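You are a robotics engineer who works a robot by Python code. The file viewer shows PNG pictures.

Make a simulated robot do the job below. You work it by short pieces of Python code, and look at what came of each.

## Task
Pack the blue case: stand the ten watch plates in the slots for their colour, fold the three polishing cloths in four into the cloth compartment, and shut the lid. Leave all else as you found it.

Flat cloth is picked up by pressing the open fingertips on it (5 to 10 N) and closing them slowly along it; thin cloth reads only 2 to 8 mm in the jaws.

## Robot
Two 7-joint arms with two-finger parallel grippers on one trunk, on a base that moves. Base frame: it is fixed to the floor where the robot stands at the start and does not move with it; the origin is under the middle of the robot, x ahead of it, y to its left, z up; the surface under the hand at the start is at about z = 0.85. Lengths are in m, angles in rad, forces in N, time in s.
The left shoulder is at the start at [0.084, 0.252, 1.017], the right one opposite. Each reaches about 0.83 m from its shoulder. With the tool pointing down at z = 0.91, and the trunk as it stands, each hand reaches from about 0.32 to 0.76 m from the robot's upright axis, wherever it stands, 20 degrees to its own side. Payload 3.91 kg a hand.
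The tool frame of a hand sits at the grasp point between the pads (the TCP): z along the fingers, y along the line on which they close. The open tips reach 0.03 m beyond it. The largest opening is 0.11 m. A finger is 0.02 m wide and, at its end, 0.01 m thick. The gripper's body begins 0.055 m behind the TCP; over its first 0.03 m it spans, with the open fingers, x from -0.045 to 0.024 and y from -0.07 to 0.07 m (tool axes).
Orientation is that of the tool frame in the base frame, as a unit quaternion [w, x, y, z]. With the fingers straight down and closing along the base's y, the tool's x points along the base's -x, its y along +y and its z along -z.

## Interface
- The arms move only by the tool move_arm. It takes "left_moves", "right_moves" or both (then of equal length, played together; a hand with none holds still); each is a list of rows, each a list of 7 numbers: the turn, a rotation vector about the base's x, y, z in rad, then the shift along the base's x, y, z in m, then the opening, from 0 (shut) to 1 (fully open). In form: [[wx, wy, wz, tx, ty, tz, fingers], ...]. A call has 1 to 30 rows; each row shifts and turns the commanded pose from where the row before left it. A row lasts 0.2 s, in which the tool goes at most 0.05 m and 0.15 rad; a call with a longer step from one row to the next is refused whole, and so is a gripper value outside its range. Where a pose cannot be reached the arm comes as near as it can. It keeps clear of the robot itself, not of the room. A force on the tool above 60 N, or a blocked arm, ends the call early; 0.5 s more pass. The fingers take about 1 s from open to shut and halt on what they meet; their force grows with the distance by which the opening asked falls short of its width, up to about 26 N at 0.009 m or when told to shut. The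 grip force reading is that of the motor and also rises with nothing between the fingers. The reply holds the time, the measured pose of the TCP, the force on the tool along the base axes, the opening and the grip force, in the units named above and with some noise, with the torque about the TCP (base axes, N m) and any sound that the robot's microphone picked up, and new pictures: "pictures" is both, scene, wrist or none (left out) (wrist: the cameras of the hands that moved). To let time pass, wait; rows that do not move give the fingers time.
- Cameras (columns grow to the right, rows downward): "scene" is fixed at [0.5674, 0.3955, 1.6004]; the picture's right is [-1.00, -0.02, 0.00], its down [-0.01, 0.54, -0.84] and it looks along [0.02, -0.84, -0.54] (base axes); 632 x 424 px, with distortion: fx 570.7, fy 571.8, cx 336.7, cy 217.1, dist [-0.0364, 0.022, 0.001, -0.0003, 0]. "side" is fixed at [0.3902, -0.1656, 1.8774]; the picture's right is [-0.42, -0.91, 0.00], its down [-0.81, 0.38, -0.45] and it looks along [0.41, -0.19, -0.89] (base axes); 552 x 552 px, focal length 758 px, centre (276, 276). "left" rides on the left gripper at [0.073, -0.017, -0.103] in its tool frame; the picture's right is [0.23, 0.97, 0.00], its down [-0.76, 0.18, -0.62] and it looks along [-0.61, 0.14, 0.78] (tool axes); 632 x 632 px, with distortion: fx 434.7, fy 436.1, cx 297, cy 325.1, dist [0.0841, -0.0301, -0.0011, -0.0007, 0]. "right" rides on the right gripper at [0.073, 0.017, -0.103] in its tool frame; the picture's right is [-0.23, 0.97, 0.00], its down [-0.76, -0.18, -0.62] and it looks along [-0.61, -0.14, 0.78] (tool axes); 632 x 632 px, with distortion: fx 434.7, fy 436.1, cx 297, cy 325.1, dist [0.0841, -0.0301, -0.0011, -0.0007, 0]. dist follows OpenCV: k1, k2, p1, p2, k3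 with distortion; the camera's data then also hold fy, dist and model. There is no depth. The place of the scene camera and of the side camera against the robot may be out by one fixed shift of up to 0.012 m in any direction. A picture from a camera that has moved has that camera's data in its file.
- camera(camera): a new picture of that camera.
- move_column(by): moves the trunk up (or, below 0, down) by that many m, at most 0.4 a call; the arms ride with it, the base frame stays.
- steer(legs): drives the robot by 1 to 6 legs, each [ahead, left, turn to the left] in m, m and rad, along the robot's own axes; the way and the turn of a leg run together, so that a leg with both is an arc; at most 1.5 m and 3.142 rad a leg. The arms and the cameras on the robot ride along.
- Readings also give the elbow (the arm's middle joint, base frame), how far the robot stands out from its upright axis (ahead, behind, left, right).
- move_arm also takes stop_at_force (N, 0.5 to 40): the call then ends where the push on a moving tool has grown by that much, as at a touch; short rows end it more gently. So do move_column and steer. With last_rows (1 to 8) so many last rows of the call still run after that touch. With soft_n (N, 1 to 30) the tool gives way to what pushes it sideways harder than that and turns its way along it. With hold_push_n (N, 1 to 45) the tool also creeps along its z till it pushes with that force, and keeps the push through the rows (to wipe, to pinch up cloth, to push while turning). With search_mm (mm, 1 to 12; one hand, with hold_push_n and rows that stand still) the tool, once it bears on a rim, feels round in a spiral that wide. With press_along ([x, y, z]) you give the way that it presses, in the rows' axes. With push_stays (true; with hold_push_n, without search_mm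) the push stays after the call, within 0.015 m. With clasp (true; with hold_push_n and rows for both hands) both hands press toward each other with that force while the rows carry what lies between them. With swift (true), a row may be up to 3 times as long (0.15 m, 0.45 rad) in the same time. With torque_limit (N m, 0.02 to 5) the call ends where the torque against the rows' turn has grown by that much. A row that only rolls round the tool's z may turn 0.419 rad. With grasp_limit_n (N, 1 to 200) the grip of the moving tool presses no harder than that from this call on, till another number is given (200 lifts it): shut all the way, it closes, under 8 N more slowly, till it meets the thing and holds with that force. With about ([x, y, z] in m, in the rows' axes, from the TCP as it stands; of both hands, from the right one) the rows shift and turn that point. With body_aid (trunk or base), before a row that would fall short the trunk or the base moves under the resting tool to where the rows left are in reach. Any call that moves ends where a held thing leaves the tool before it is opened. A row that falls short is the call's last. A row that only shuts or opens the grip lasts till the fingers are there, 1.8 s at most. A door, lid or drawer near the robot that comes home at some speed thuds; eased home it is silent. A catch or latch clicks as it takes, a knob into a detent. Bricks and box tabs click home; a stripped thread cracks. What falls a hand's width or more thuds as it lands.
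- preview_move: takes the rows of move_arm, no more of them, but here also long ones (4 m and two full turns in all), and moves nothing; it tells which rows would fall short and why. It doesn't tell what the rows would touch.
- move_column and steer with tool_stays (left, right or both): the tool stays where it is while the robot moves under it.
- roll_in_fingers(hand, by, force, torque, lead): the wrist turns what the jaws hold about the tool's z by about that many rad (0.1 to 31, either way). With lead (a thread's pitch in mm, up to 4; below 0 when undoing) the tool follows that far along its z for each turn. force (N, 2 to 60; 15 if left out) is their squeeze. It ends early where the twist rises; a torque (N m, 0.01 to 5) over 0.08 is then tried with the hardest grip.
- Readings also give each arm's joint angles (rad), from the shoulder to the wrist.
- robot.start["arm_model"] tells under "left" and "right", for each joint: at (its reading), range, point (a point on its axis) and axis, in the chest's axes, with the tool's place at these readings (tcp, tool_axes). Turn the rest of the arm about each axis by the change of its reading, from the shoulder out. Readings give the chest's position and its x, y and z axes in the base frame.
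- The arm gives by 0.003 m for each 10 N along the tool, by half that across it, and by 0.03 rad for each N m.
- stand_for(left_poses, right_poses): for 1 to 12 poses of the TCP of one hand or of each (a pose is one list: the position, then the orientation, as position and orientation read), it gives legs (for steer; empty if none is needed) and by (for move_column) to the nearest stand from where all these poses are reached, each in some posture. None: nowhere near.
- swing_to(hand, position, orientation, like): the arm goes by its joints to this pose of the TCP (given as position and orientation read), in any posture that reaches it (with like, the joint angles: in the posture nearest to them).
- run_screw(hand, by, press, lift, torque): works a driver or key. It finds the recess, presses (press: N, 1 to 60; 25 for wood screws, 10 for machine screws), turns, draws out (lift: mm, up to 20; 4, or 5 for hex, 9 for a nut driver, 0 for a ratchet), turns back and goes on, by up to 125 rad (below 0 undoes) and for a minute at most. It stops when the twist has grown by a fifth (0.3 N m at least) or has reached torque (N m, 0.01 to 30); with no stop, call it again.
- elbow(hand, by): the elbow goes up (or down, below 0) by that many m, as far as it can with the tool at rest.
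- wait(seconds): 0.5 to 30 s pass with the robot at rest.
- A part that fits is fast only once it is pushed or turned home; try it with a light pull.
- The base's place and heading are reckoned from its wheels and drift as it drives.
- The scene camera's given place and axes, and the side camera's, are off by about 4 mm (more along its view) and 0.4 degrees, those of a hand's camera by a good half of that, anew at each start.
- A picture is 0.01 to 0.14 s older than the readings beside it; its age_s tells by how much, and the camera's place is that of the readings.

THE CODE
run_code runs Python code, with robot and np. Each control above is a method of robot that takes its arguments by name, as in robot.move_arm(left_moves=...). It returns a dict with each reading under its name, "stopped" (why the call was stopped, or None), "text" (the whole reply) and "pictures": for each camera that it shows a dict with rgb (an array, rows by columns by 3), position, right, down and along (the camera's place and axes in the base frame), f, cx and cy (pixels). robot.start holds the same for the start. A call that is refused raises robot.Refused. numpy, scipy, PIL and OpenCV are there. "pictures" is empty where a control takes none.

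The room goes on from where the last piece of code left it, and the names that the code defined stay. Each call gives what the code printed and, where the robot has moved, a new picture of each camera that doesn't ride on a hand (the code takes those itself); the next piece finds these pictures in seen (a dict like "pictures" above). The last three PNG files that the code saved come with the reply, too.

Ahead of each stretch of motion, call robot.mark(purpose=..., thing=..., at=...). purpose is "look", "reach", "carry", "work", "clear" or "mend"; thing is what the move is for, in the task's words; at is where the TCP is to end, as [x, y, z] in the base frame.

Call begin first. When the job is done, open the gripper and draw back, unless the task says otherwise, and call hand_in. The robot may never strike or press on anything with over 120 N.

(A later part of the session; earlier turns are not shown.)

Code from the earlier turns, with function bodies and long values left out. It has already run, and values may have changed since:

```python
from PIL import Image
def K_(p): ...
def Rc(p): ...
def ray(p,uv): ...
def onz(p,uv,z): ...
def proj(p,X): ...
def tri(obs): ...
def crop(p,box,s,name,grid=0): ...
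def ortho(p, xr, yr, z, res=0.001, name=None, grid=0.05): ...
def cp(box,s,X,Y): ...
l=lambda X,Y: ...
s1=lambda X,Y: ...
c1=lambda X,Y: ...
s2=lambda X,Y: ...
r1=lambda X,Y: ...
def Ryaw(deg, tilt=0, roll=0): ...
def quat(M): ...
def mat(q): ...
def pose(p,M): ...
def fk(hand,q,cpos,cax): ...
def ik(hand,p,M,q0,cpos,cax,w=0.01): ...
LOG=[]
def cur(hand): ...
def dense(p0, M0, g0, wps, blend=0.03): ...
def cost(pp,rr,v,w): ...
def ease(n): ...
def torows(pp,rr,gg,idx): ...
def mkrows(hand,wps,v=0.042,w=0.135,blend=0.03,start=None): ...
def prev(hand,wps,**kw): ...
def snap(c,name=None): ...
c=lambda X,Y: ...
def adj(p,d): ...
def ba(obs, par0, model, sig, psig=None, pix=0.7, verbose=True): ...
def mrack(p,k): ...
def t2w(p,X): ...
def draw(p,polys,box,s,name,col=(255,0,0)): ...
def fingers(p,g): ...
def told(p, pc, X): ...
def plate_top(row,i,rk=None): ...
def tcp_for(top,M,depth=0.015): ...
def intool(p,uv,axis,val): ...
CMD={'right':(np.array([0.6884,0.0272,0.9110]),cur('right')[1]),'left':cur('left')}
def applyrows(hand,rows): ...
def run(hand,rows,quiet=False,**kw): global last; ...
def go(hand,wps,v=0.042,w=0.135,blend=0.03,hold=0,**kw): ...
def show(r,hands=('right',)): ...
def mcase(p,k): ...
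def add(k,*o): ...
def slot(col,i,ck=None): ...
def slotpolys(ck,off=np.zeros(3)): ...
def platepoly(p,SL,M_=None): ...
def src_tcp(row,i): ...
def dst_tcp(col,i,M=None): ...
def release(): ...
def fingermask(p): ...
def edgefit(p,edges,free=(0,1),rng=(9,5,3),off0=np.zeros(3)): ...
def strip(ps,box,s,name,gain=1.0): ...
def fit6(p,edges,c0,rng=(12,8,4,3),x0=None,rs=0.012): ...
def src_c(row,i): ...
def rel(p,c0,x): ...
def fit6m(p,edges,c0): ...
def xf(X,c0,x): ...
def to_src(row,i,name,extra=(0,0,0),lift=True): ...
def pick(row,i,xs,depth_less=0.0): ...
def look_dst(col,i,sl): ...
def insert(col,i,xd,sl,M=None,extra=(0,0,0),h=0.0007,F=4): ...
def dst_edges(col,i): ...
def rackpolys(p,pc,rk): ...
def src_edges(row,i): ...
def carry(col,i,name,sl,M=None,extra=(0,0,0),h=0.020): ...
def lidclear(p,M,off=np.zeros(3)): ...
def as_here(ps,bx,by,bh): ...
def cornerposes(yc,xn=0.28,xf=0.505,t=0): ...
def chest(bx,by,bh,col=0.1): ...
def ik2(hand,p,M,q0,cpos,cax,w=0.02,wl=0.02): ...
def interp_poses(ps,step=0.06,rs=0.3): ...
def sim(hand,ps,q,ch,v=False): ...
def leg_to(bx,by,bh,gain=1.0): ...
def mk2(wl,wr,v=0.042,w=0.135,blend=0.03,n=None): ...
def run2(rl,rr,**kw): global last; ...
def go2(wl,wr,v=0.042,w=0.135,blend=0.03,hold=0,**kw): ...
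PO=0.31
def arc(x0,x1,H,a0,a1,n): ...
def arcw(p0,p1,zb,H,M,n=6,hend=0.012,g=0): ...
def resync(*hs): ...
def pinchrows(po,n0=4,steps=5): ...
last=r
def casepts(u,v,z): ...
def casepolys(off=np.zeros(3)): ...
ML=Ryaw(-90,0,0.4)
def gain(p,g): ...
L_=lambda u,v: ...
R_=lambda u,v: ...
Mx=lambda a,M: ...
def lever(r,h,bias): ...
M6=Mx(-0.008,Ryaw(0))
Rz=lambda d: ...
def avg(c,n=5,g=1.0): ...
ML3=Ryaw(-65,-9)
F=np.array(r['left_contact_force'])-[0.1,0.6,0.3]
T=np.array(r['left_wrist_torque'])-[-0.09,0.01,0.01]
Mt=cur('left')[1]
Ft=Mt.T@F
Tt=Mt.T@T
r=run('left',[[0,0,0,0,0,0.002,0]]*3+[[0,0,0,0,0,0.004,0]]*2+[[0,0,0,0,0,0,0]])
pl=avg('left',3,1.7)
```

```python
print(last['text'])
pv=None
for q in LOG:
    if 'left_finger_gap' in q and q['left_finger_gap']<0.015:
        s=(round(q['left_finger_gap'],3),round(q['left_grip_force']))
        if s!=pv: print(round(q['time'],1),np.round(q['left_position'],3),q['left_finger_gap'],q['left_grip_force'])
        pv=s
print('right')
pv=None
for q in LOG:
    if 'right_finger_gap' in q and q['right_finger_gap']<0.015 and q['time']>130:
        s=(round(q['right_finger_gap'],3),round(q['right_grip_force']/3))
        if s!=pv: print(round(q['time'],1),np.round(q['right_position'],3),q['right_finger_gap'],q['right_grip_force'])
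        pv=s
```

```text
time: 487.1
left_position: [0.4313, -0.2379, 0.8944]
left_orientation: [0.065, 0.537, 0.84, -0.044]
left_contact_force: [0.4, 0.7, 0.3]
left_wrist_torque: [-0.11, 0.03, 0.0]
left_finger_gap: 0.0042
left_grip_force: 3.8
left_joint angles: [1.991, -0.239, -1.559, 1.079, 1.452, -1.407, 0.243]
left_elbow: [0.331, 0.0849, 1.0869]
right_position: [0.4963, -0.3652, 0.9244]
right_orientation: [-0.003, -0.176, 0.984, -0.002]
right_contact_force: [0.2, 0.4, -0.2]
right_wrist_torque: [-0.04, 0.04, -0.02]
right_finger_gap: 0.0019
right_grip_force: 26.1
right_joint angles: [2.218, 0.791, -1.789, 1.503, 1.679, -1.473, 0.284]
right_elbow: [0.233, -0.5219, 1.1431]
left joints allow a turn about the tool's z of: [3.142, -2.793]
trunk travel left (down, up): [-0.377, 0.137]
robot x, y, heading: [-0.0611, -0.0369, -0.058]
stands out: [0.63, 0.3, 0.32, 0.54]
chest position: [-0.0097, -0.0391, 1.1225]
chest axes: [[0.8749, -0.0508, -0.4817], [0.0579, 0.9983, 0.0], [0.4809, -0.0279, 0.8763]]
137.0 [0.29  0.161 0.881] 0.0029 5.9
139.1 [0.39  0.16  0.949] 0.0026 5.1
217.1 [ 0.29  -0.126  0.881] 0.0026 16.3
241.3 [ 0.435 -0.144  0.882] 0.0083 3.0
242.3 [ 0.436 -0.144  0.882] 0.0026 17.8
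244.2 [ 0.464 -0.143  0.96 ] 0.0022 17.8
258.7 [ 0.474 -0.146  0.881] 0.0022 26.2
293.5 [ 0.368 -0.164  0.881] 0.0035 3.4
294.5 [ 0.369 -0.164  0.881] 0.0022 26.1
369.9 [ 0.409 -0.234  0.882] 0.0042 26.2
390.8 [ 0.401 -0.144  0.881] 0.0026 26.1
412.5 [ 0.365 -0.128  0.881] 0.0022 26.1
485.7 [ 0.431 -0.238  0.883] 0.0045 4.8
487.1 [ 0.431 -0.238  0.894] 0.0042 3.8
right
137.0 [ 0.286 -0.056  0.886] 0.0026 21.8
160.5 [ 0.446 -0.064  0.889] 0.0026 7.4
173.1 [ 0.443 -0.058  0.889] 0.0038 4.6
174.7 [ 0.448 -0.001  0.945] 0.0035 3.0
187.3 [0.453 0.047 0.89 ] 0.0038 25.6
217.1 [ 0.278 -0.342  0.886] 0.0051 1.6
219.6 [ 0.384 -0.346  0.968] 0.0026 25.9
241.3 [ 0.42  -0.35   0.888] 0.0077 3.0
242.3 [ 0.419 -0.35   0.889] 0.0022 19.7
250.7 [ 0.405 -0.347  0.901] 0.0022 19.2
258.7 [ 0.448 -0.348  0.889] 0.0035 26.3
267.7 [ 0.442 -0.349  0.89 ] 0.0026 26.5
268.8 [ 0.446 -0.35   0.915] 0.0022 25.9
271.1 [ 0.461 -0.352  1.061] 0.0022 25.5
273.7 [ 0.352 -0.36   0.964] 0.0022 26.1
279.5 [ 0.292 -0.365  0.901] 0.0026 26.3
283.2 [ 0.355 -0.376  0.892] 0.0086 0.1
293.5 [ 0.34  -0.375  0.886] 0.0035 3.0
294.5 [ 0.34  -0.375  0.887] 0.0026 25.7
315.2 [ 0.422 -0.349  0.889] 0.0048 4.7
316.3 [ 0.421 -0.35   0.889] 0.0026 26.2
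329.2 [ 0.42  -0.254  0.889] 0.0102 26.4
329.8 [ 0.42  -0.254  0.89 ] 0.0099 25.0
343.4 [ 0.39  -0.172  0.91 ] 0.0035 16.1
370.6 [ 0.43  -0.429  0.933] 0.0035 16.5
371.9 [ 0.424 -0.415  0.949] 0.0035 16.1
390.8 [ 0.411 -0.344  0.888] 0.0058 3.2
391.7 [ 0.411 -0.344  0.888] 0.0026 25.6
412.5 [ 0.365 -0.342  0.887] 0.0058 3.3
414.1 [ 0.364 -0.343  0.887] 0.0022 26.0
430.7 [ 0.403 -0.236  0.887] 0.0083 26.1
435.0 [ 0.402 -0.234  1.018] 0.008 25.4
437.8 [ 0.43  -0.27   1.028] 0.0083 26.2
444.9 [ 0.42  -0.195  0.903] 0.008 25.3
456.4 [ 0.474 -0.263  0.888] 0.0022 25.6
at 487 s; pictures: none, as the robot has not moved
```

```python
r=go('left',[((0.425,-0.215,0.935),Ryaw(-68,-7),0)],v=0.015,hold=2)
pl=avg('left',3,1.7); crop(pl,(130,20,470,400),3,'l_c.png',grid=20)
psc=avg('scene',4,1.4); crop(psc,(365,310,495,424),7,'sc.png',grid=10)
```

```text
t=488.6 stop=None | l p=[0.425, -0.2142, 0.9344] F=[0.3, 0.2, 0.0] T=[-0.08, 0.0, 0.02] gap=0.0042 gf=4.0
at 489 s; pictures: scene, side, l_c.png, sc.png
```

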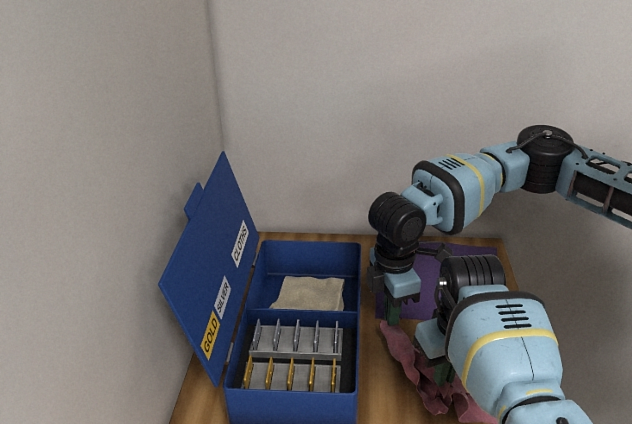

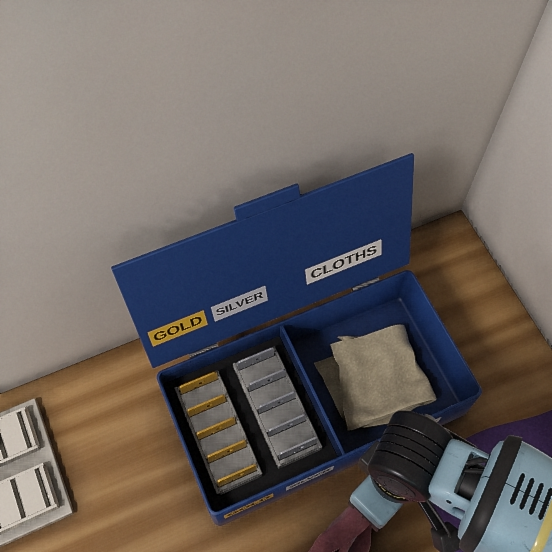

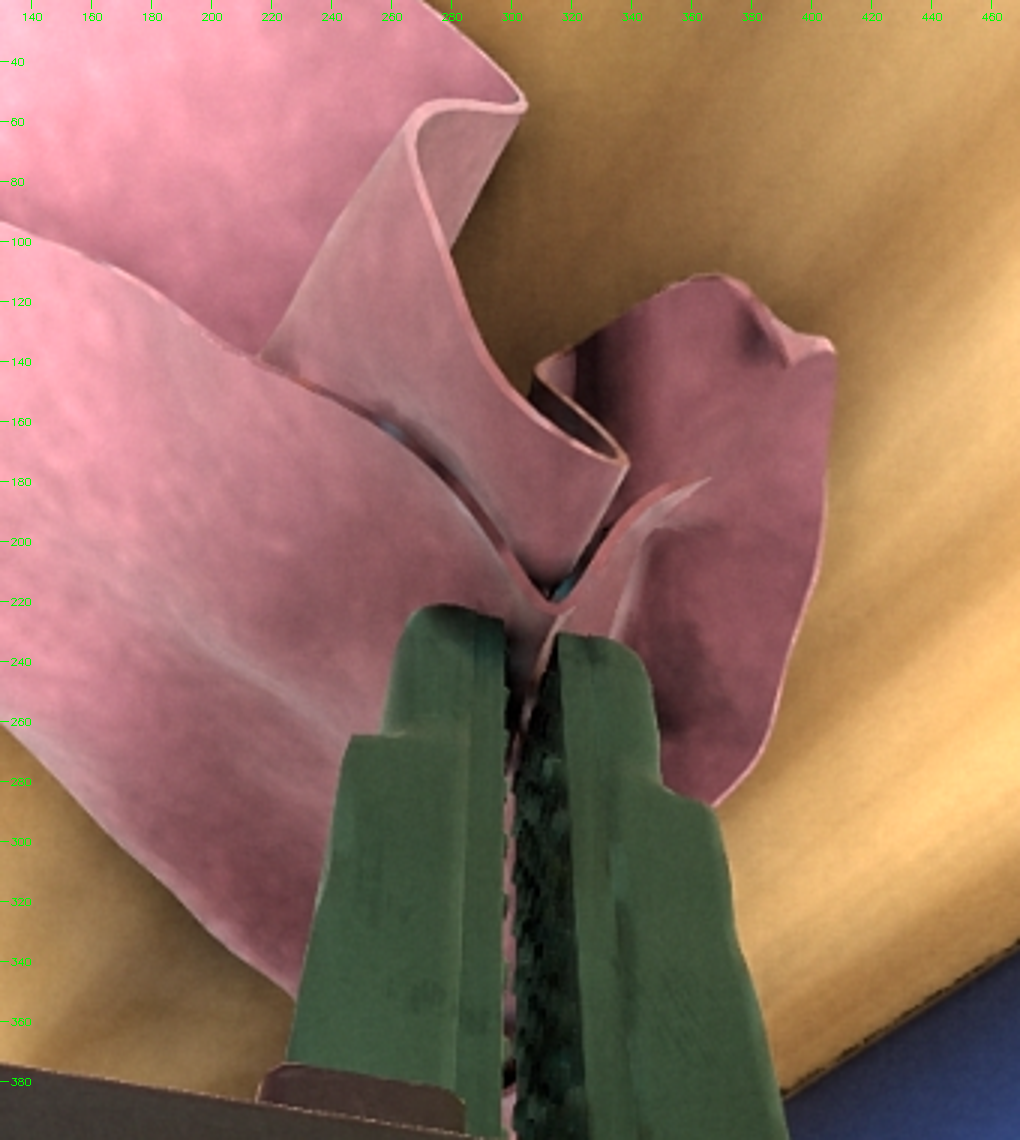

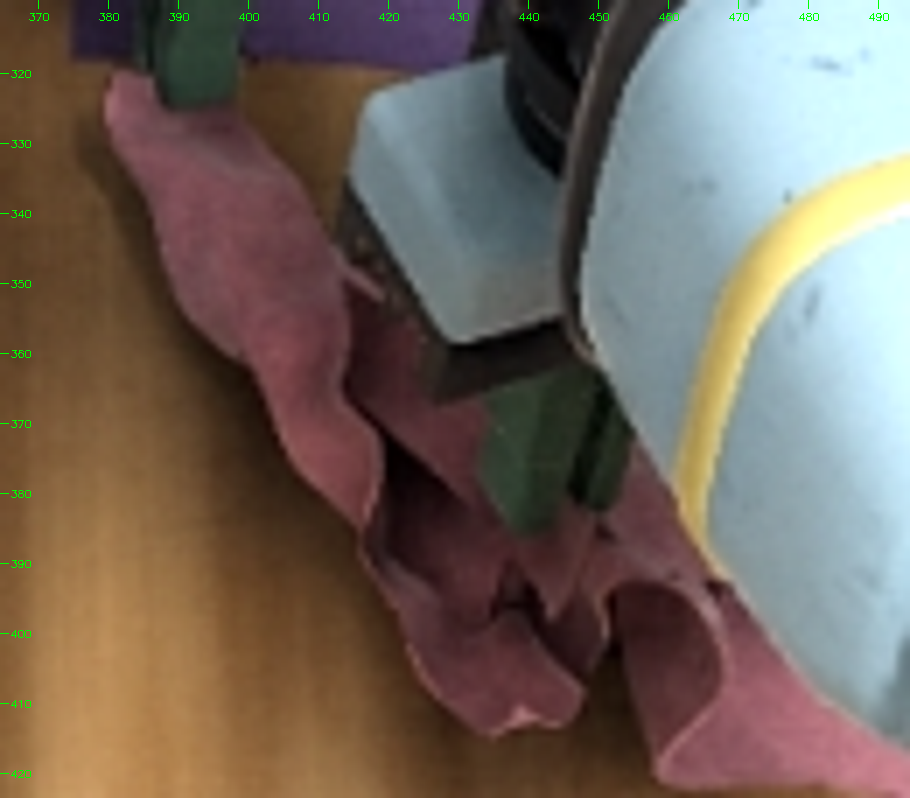

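```python
robot.mark(purpose='mend',thing='pink polishing cloth',at=[0.39,-0.19,0.892])
r=go('left',[((0.390,-0.192,0.892),Ryaw(-68,-5),0)],v=0.014)
r=run('left',[[0,0,0,0,0,0,0.25]])
r=go('left',[((0.392,-0.188,0.92),Ryaw(-68,-5),0.27),((0.42,-0.165,0.945),Ryaw(-72,-3),0.28)],v=0.025,hold=1)
pl=avg('left',3,1.6); crop(pl,(100,20,500,400),3,'l_c.png',grid=20)
a=ortho(pl,(0.34,0.54),(-0.31,-0.11),0.856,res=0.00025,name='o_l.png',grid=0.02)
psc=avg('scene',4,1.4); crop(psc,(365,310,495,424),7,'sc.png',grid=10)
```

```text
t=490.5 stop=None | l p=[0.3914, -0.193, 0.8927] F=[3.9, -4.4, 2.9] T=[-0.25, -0.1, 0.03] gap=0.0045 gf=4.8
t=491.4 stop=None | l p=[0.3917, -0.1932, 0.8922] F=[0.3, 0.6, 0.2] T=[-0.09, 0.03, 0.01] gap=0.0275 gf=0.1
t=492.6 stop=None | l p=[0.4197, -0.1641, 0.9445] F=[0.0, 0.7, 0.2] T=[-0.1, -0.01, 0.01] gap=0.0304 gf=0.1
at 493 s; pictures: scene, side, l_c.png, o_l.png, sc.png
```

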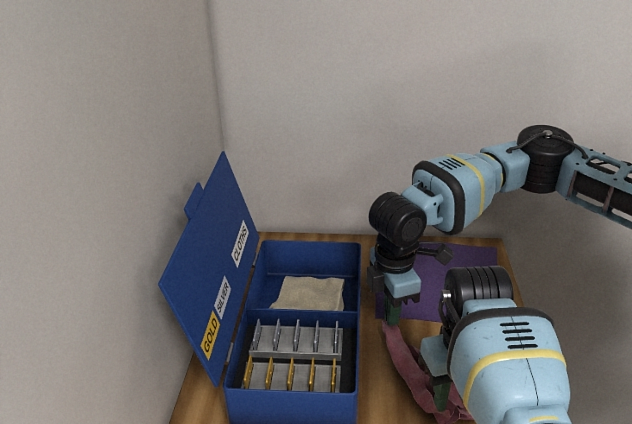

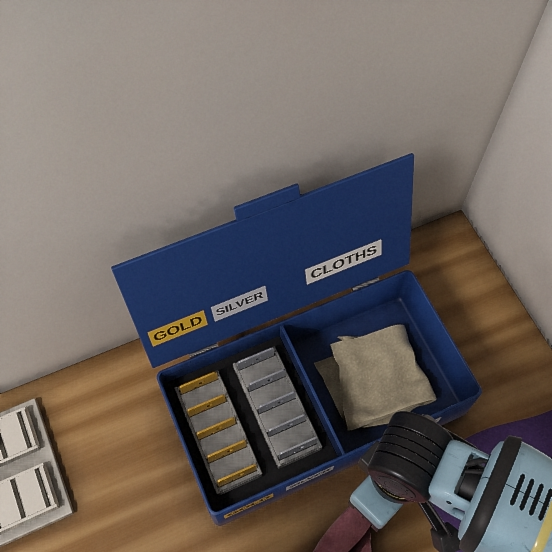

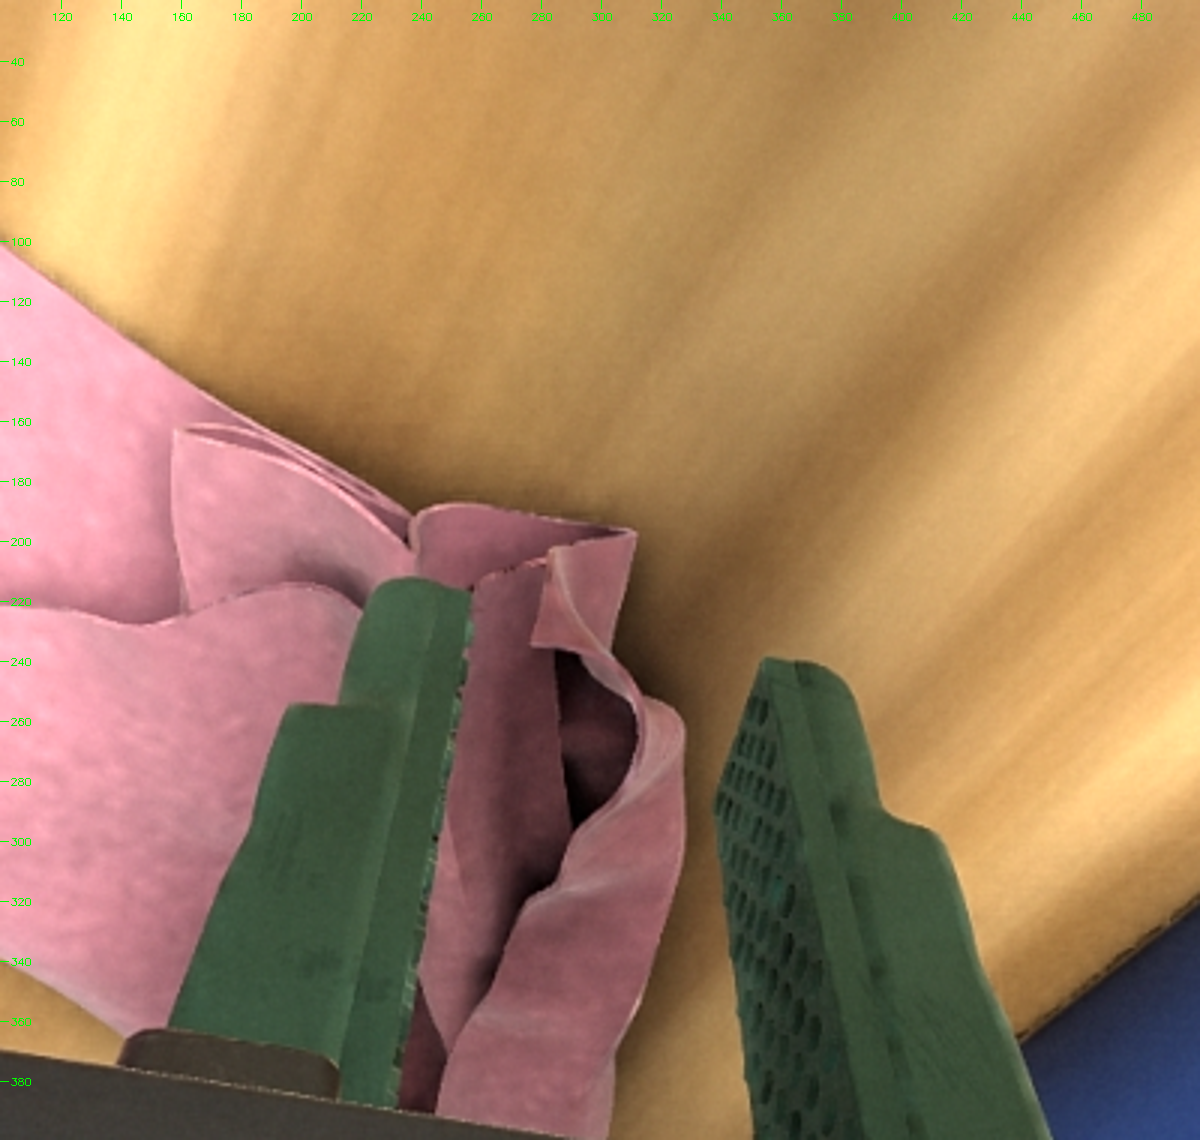

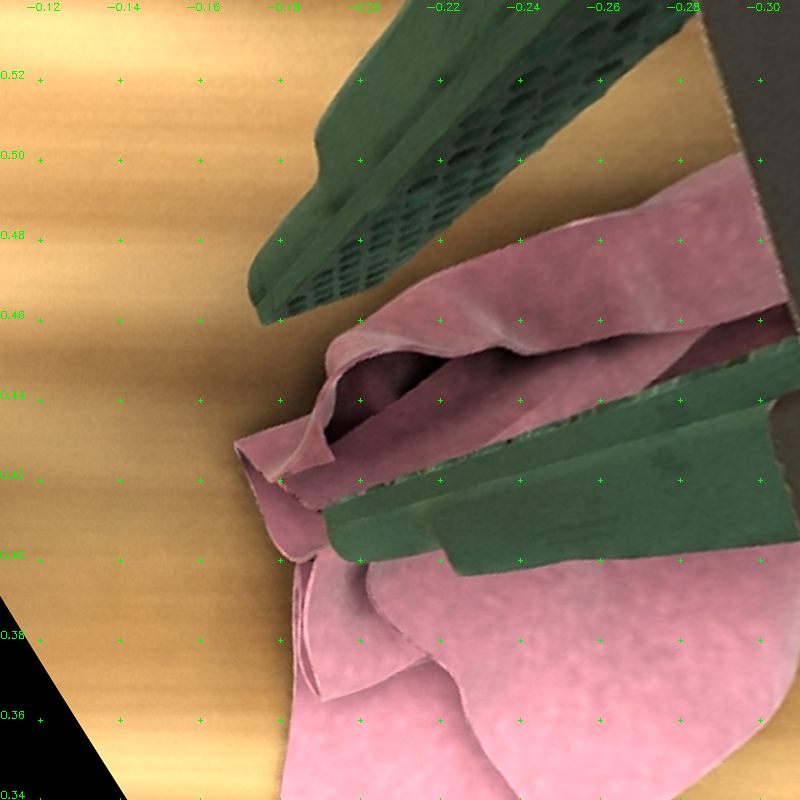

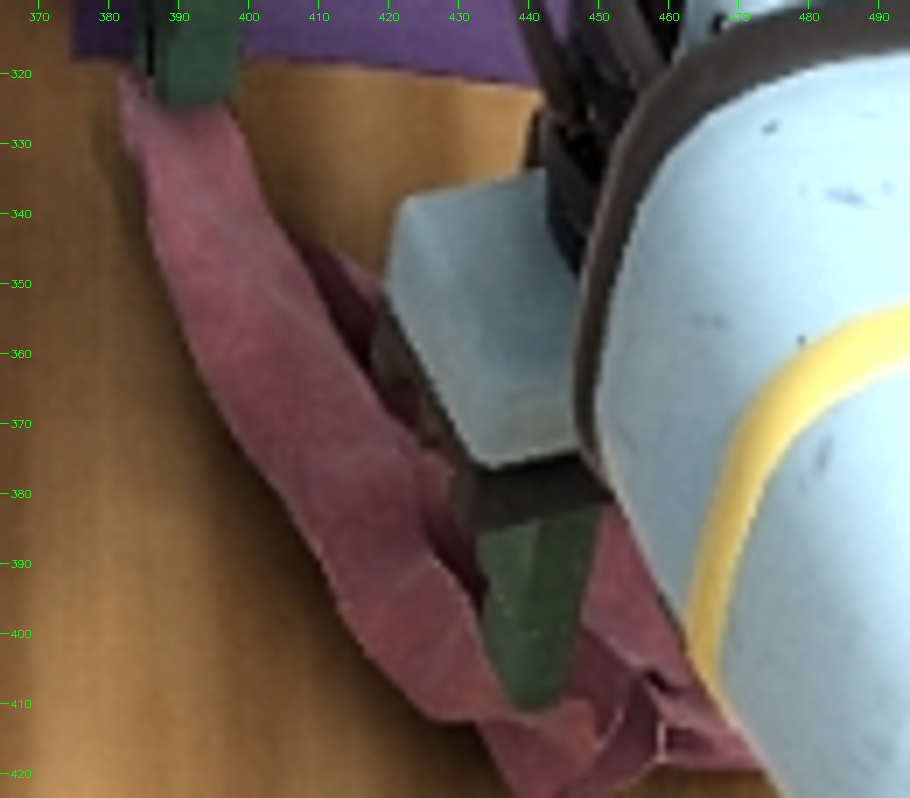

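```python
pl0=pl
ML4=Ryaw(-72,-3)
r=go('left',[((0.436,-0.192,0.922),ML4,0.28)],v=0.02,hold=1)
pl=avg('left',3,1.6); crop(pl,(180,100,440,400),4,'l_c.png',grid=20)
crop(pl0,(180,100,440,400),4,'l_c0.png',grid=20)
```

```text
t=493.6 stop=None | l p=[0.4365, -0.1909, 0.9205] F=[0.0, 0.7, 0.3] T=[-0.11, 0.0, 0.01] gap=0.0304 gf=0.1
at 494 s; pictures: scene, side, l_c.png, l_c0.png
```

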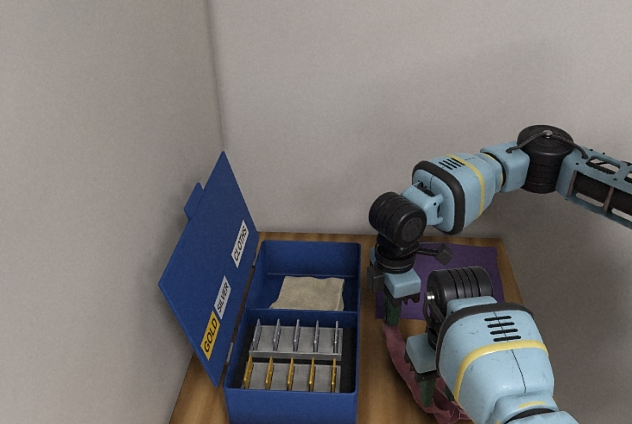

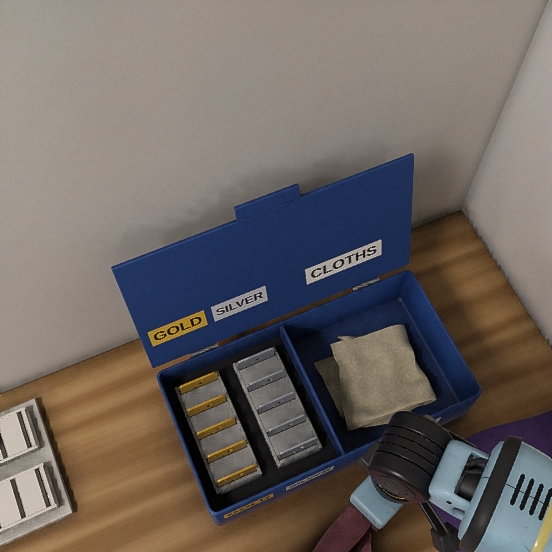

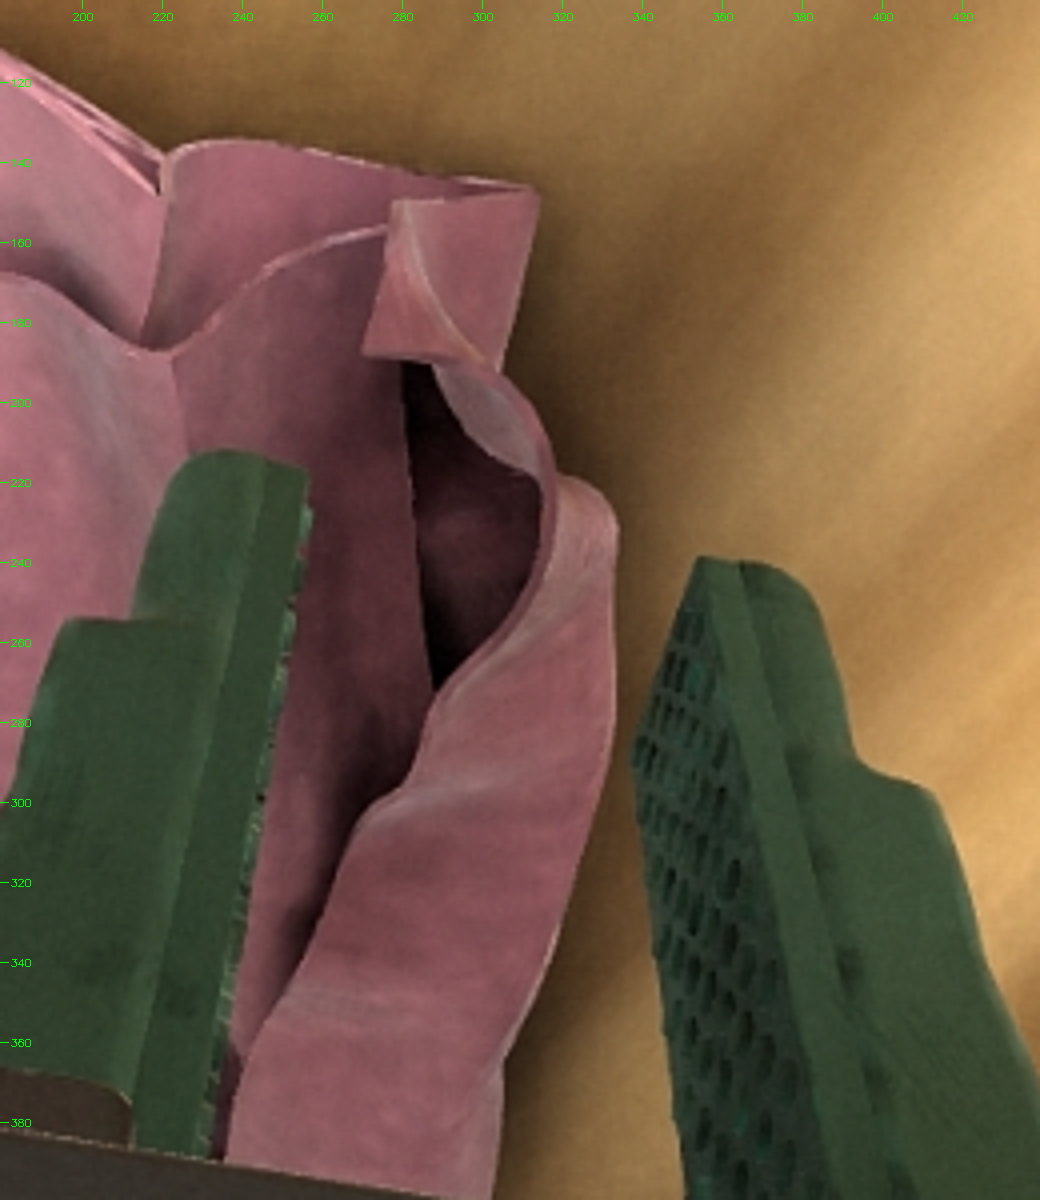

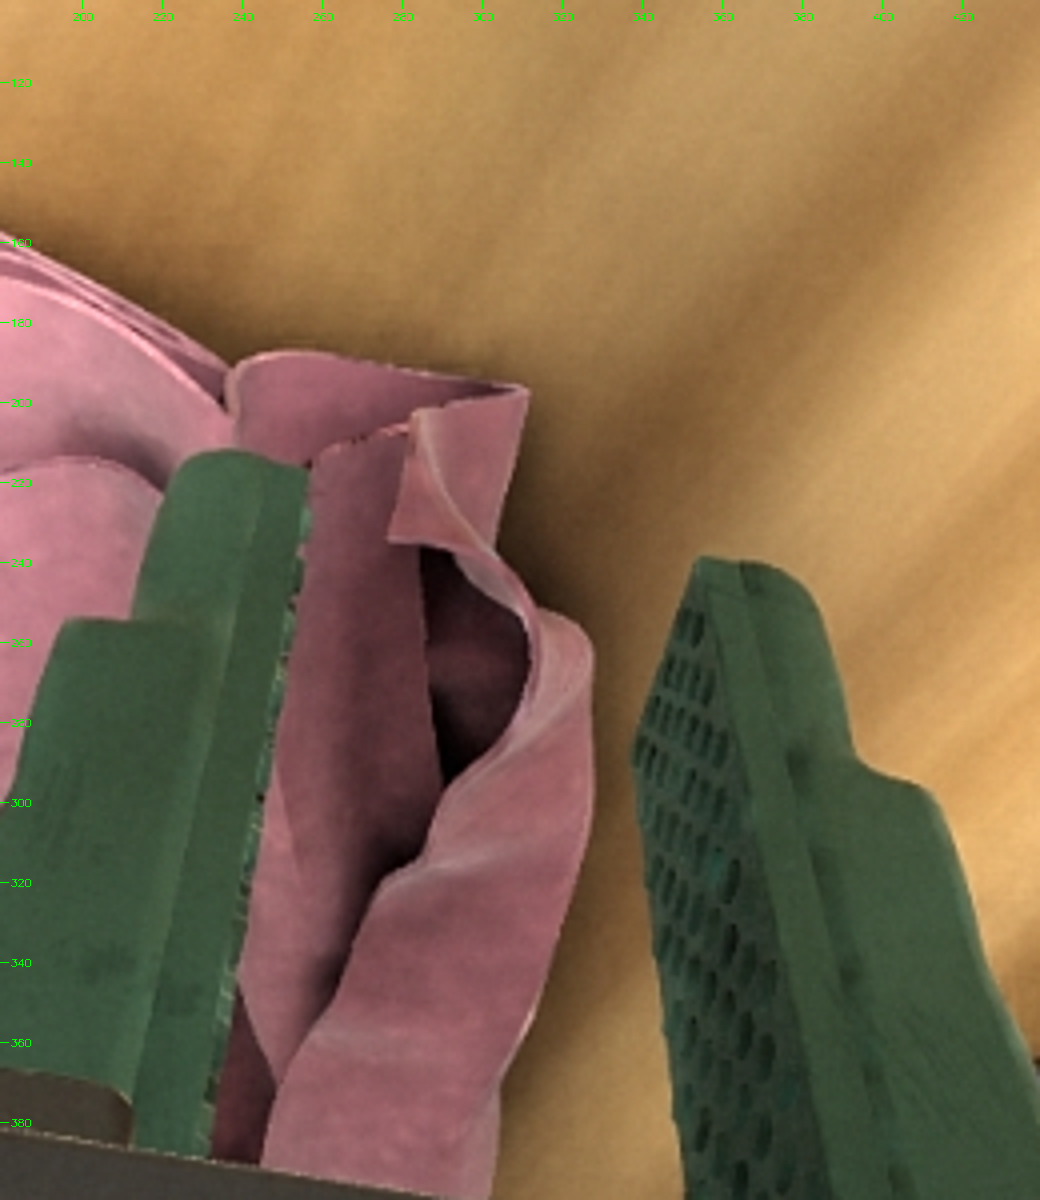

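```python
for nm,a_,b_ in [('corner',(270.5,188),(276.5,234.5)),('dogtop',(278.5,149.5),(283,202)),('foot',(314,146.5),(311.5,196.5)),('edge1',(314,221),(311,258)),('edge2',(280,296),(284,314)),('edge3',(246,353),(255,359)),('bulge',(333,230),(327,262)),('c1edge',(288,272),(290.5,296)),('hump',(220,146),(236.5,201))]:
    P,e=tri([(pl,a_),(pl0,b_)]); print(nm,P.round(4),np.round(e,1).tolist())
print(cur('left')[0]+0.03*cur('left')[1][:,2])
```

```text
corner [ 0.4199 -0.1825  0.877 ] [[-0.2, 0.0], [0.1, 0.0]]
dogtop [ 0.4185 -0.1755  0.8602] [[0.0, 0.0], [-0.1, 0.0]]
foot [ 0.4316 -0.1717  0.847 ] [[0.0, 0.0], [-0.1, 0.0]]
edge1 [ 0.4404 -0.1866  0.8734] [[-0.2, 0.0], [0.1, 0.0]]
edge2 [ 0.4529 -0.2343  0.8573] [[0.5, -0.1], [-0.4, 0.1]]
edge3 [ 0.4588 -0.2824  0.8504] [[0.9, -1.1], [-0.7, 0.9]]
bulge [ 0.4541 -0.1926  0.858 ] [[-0.1, -0.0], [0.1, 0.1]]
c1edge [ 0.4461 -0.2153  0.8663] [[0.2, -0.0], [-0.2, 0.0]]
hump [ 0.3999 -0.1836  0.8653] [[-0.1, 0.1], [0.1, 0.0]]
[ 0.4371 -0.1922  0.8905]
at 494 s; pictures: none, as the robot has not moved
```

```python
r=go('left',[((0.4355,-0.1885,0.894),ML4,0.28)],v=0.014,hold=1)
pl=avg('left',3,1.6); crop(pl,(180,100,440,400),4,'l_c.png',grid=20)
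```

```text
t=494.6 stop=None | l p=[0.4359, -0.1876, 0.8934] F=[0.1, 0.5, 0.2] T=[-0.08, 0.01, 0.01] gap=0.0304 gf=0.0
at 495 s; pictures: scene, side, l_c.png
```

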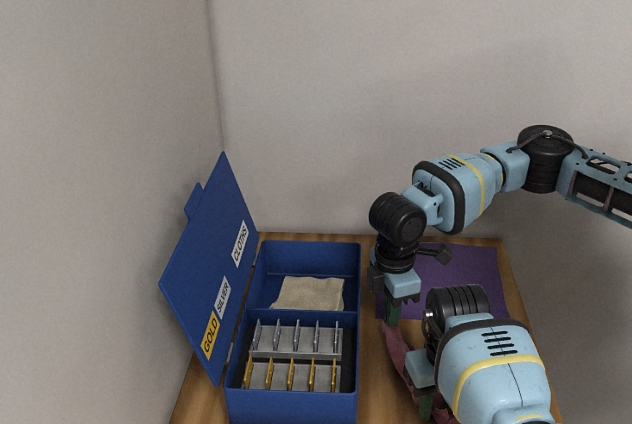

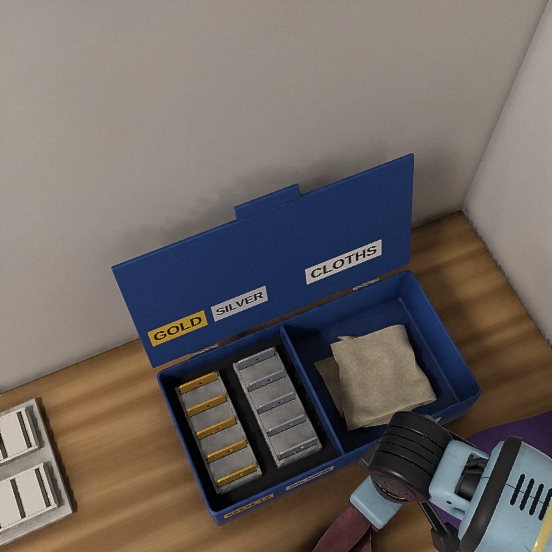

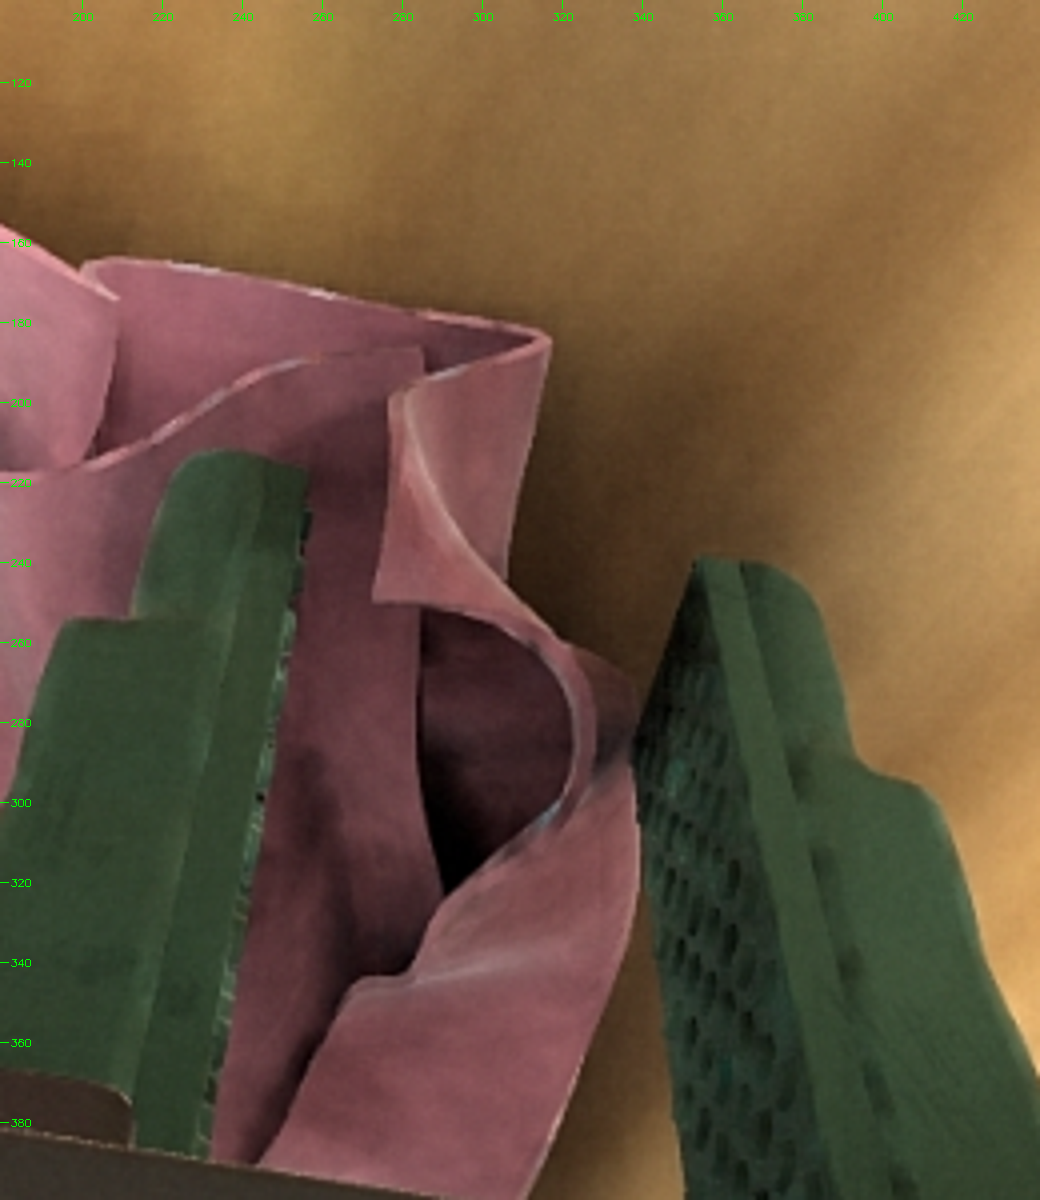

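```python
r=run('left',[[0,0,0,0,-0.001,-0.002,0.2],[0,0,0,0,0,0,0.1],[0,0,0,0,0,0,0],[0,0,0,0,0,0,0]])
pl=avg('left',3,1.6); crop(pl,(180,100,440,400),3,'l_c0.png',grid=20)
if r['left_grip_force']>10:
    r=go('left',[((0.445,-0.185,0.92),ML4,0)],v=0.014,hold=1)
    pl=avg('left',3,1.6); crop(pl,(140,60,460,400),3,'l_c.png',grid=20)
```

```text
t=500.7 stop=None | l p=[0.4357, -0.1887, 0.8912] F=[0.2, 0.4, 0.3] T=[-0.06, 0.01, 0.01] gap=0.0022 gf=4.3
at 501 s; pictures: scene, side, l_c0.png
```

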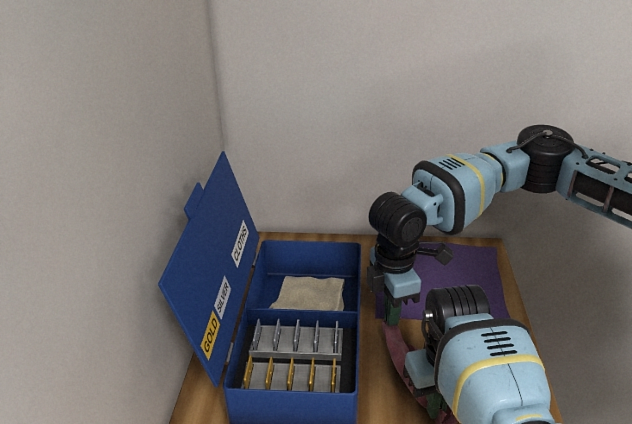

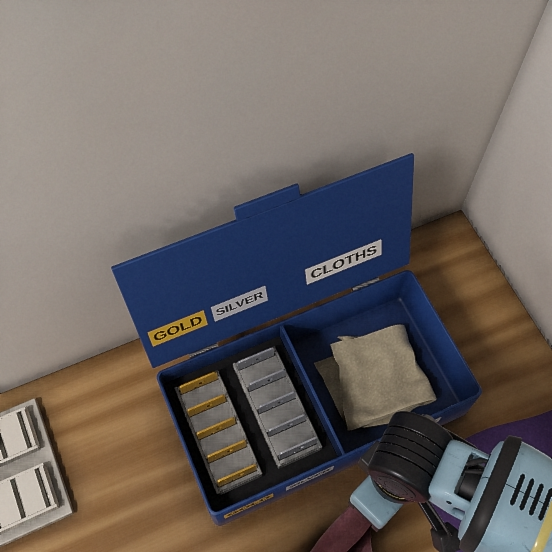

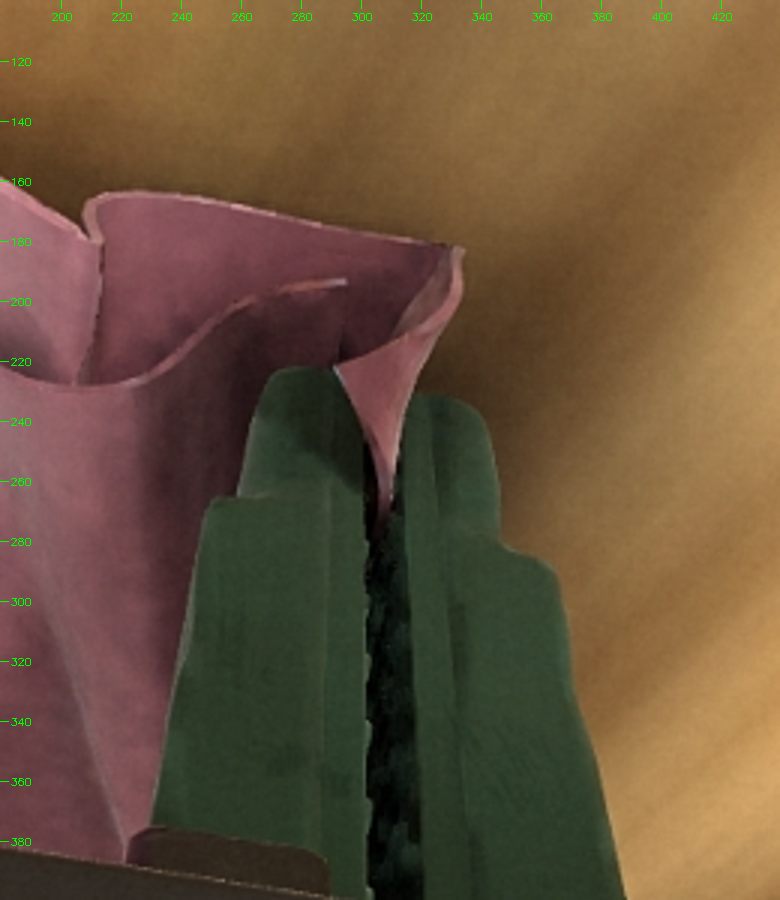

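```python
r=run('left',[[0,0,0,0,0,0,0]]*2,grasp_limit_n=200)
r=go('left',[((0.445,-0.185,0.925),ML4,0)],v=0.014,hold=1)
pl=avg('left',3,1.6); crop(pl,(140,60,460,400),3,'l_c.png',grid=20)
print(r['right_contact_force'])
```

```text
t=501.2 stop=None | l p=[0.4357, -0.1887, 0.8912] F=[0.4, 0.6, 0.3] T=[-0.1, 0.04, 0.01] gap=0.0022 gf=3.8
t=502.4 stop=None | l p=[0.4454, -0.1838, 0.924] F=[0.3, 0.4, 0.2] T=[-0.06, 0.03, 0.01] gap=0.0022 gf=3.4
[0.4, 0.4, -0.4]
at 502 s; pictures: scene, side, l_c.png
```

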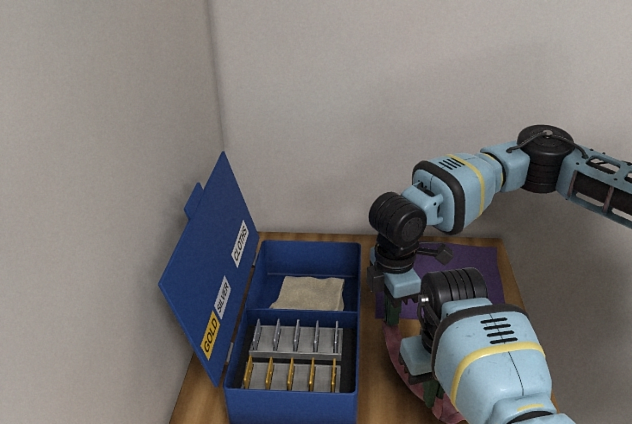

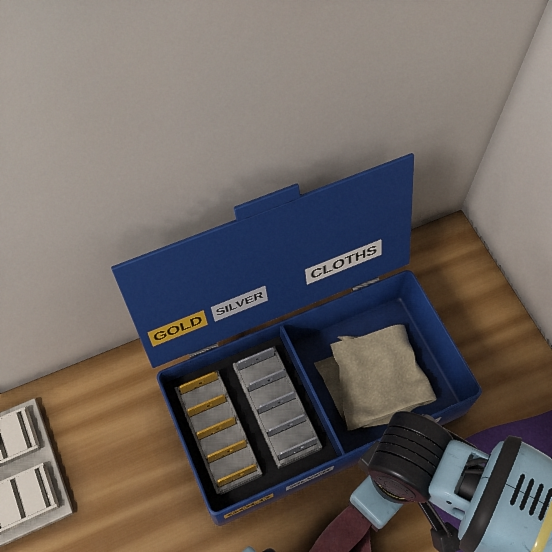

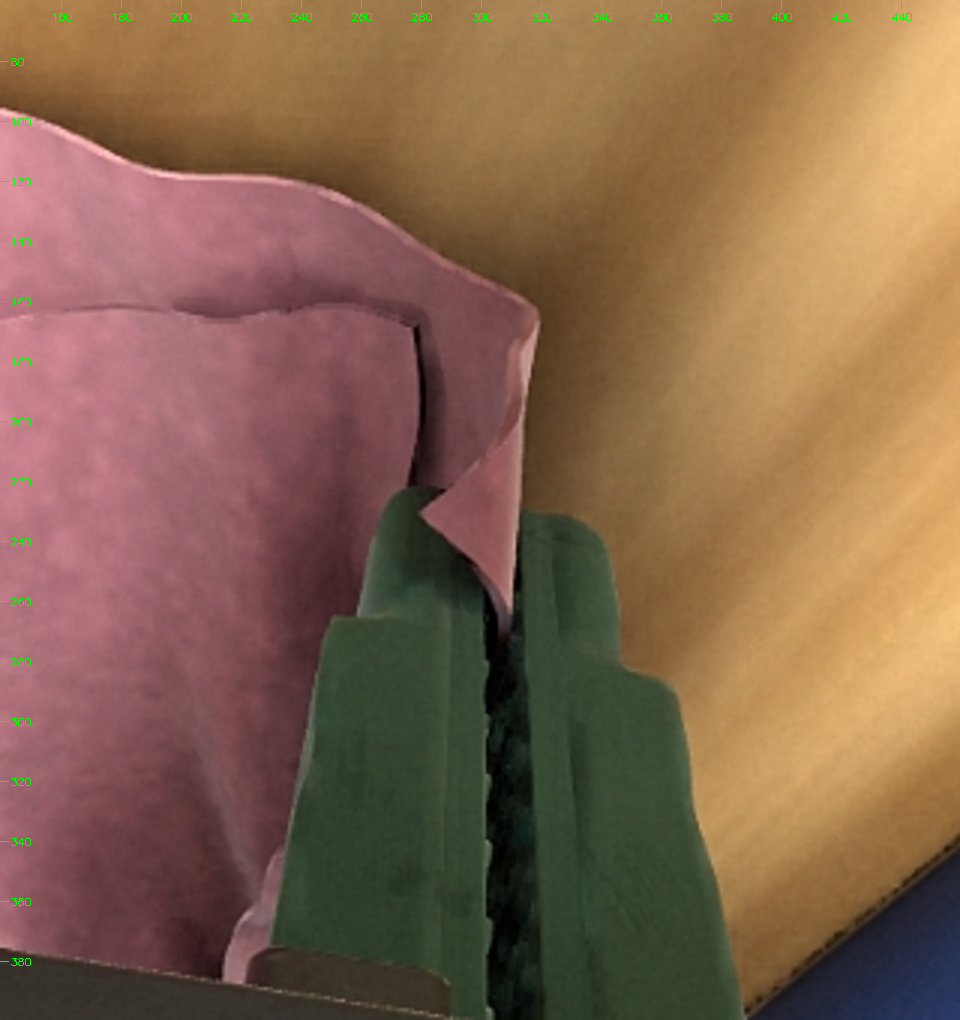

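```python
robot.mark(purpose='mend',thing='pink polishing cloth',at=[0.36,-0.30,1.135])
wl=[((0.44,-0.15,1.00),Ryaw(-78,-2),0),((0.36,-0.098,1.13),ML,0)]
wr=[((0.475,-0.343,1.005),Ryaw(12),0),((0.362,-0.298,1.136),M6,0)]
rl,rr=mk2(wl,wr,v=0.025)
pL=CMD['left'][0]+np.cumsum(np.array(rl)[:,3:6],0); pR=CMD['right'][0]+np.cumsum(np.array(rr)[:,3:6],0)
print(np.linalg.norm(pL-pR,axis=1).round(3)); print(robot.preview_move(left_moves=rl,right_moves=rr)['text'])
r=go2(wl,wr,v=0.025,hold=3)
pl=avg('left',2,1.3); Image.fromarray(pl['rgb']).save('left.png'); pr=avg('right',2,1.3); Image.fromarray(pr['rgb']).save('right.png')
```

```text
[0.188 0.19  0.192 0.194 0.195 0.196 0.196 0.197 0.198 0.199 0.2   0.2  ]
every row is in reach
t=505.6 stop=None | l p=[0.3603, -0.0971, 1.129] F=[0.2, 0.2, 0.1] T=[-0.12, 0.01, 0.01] gap=0.0022 gf=4.2 | r p=[0.3627, -0.2985, 1.1354] F=[0.6, 0.8, -0.6] T=[-0.02, 0.1, 0.05] gap=0.0019 gf=26.0
at 506 s; pictures: scene, side, left.png, right.png
```

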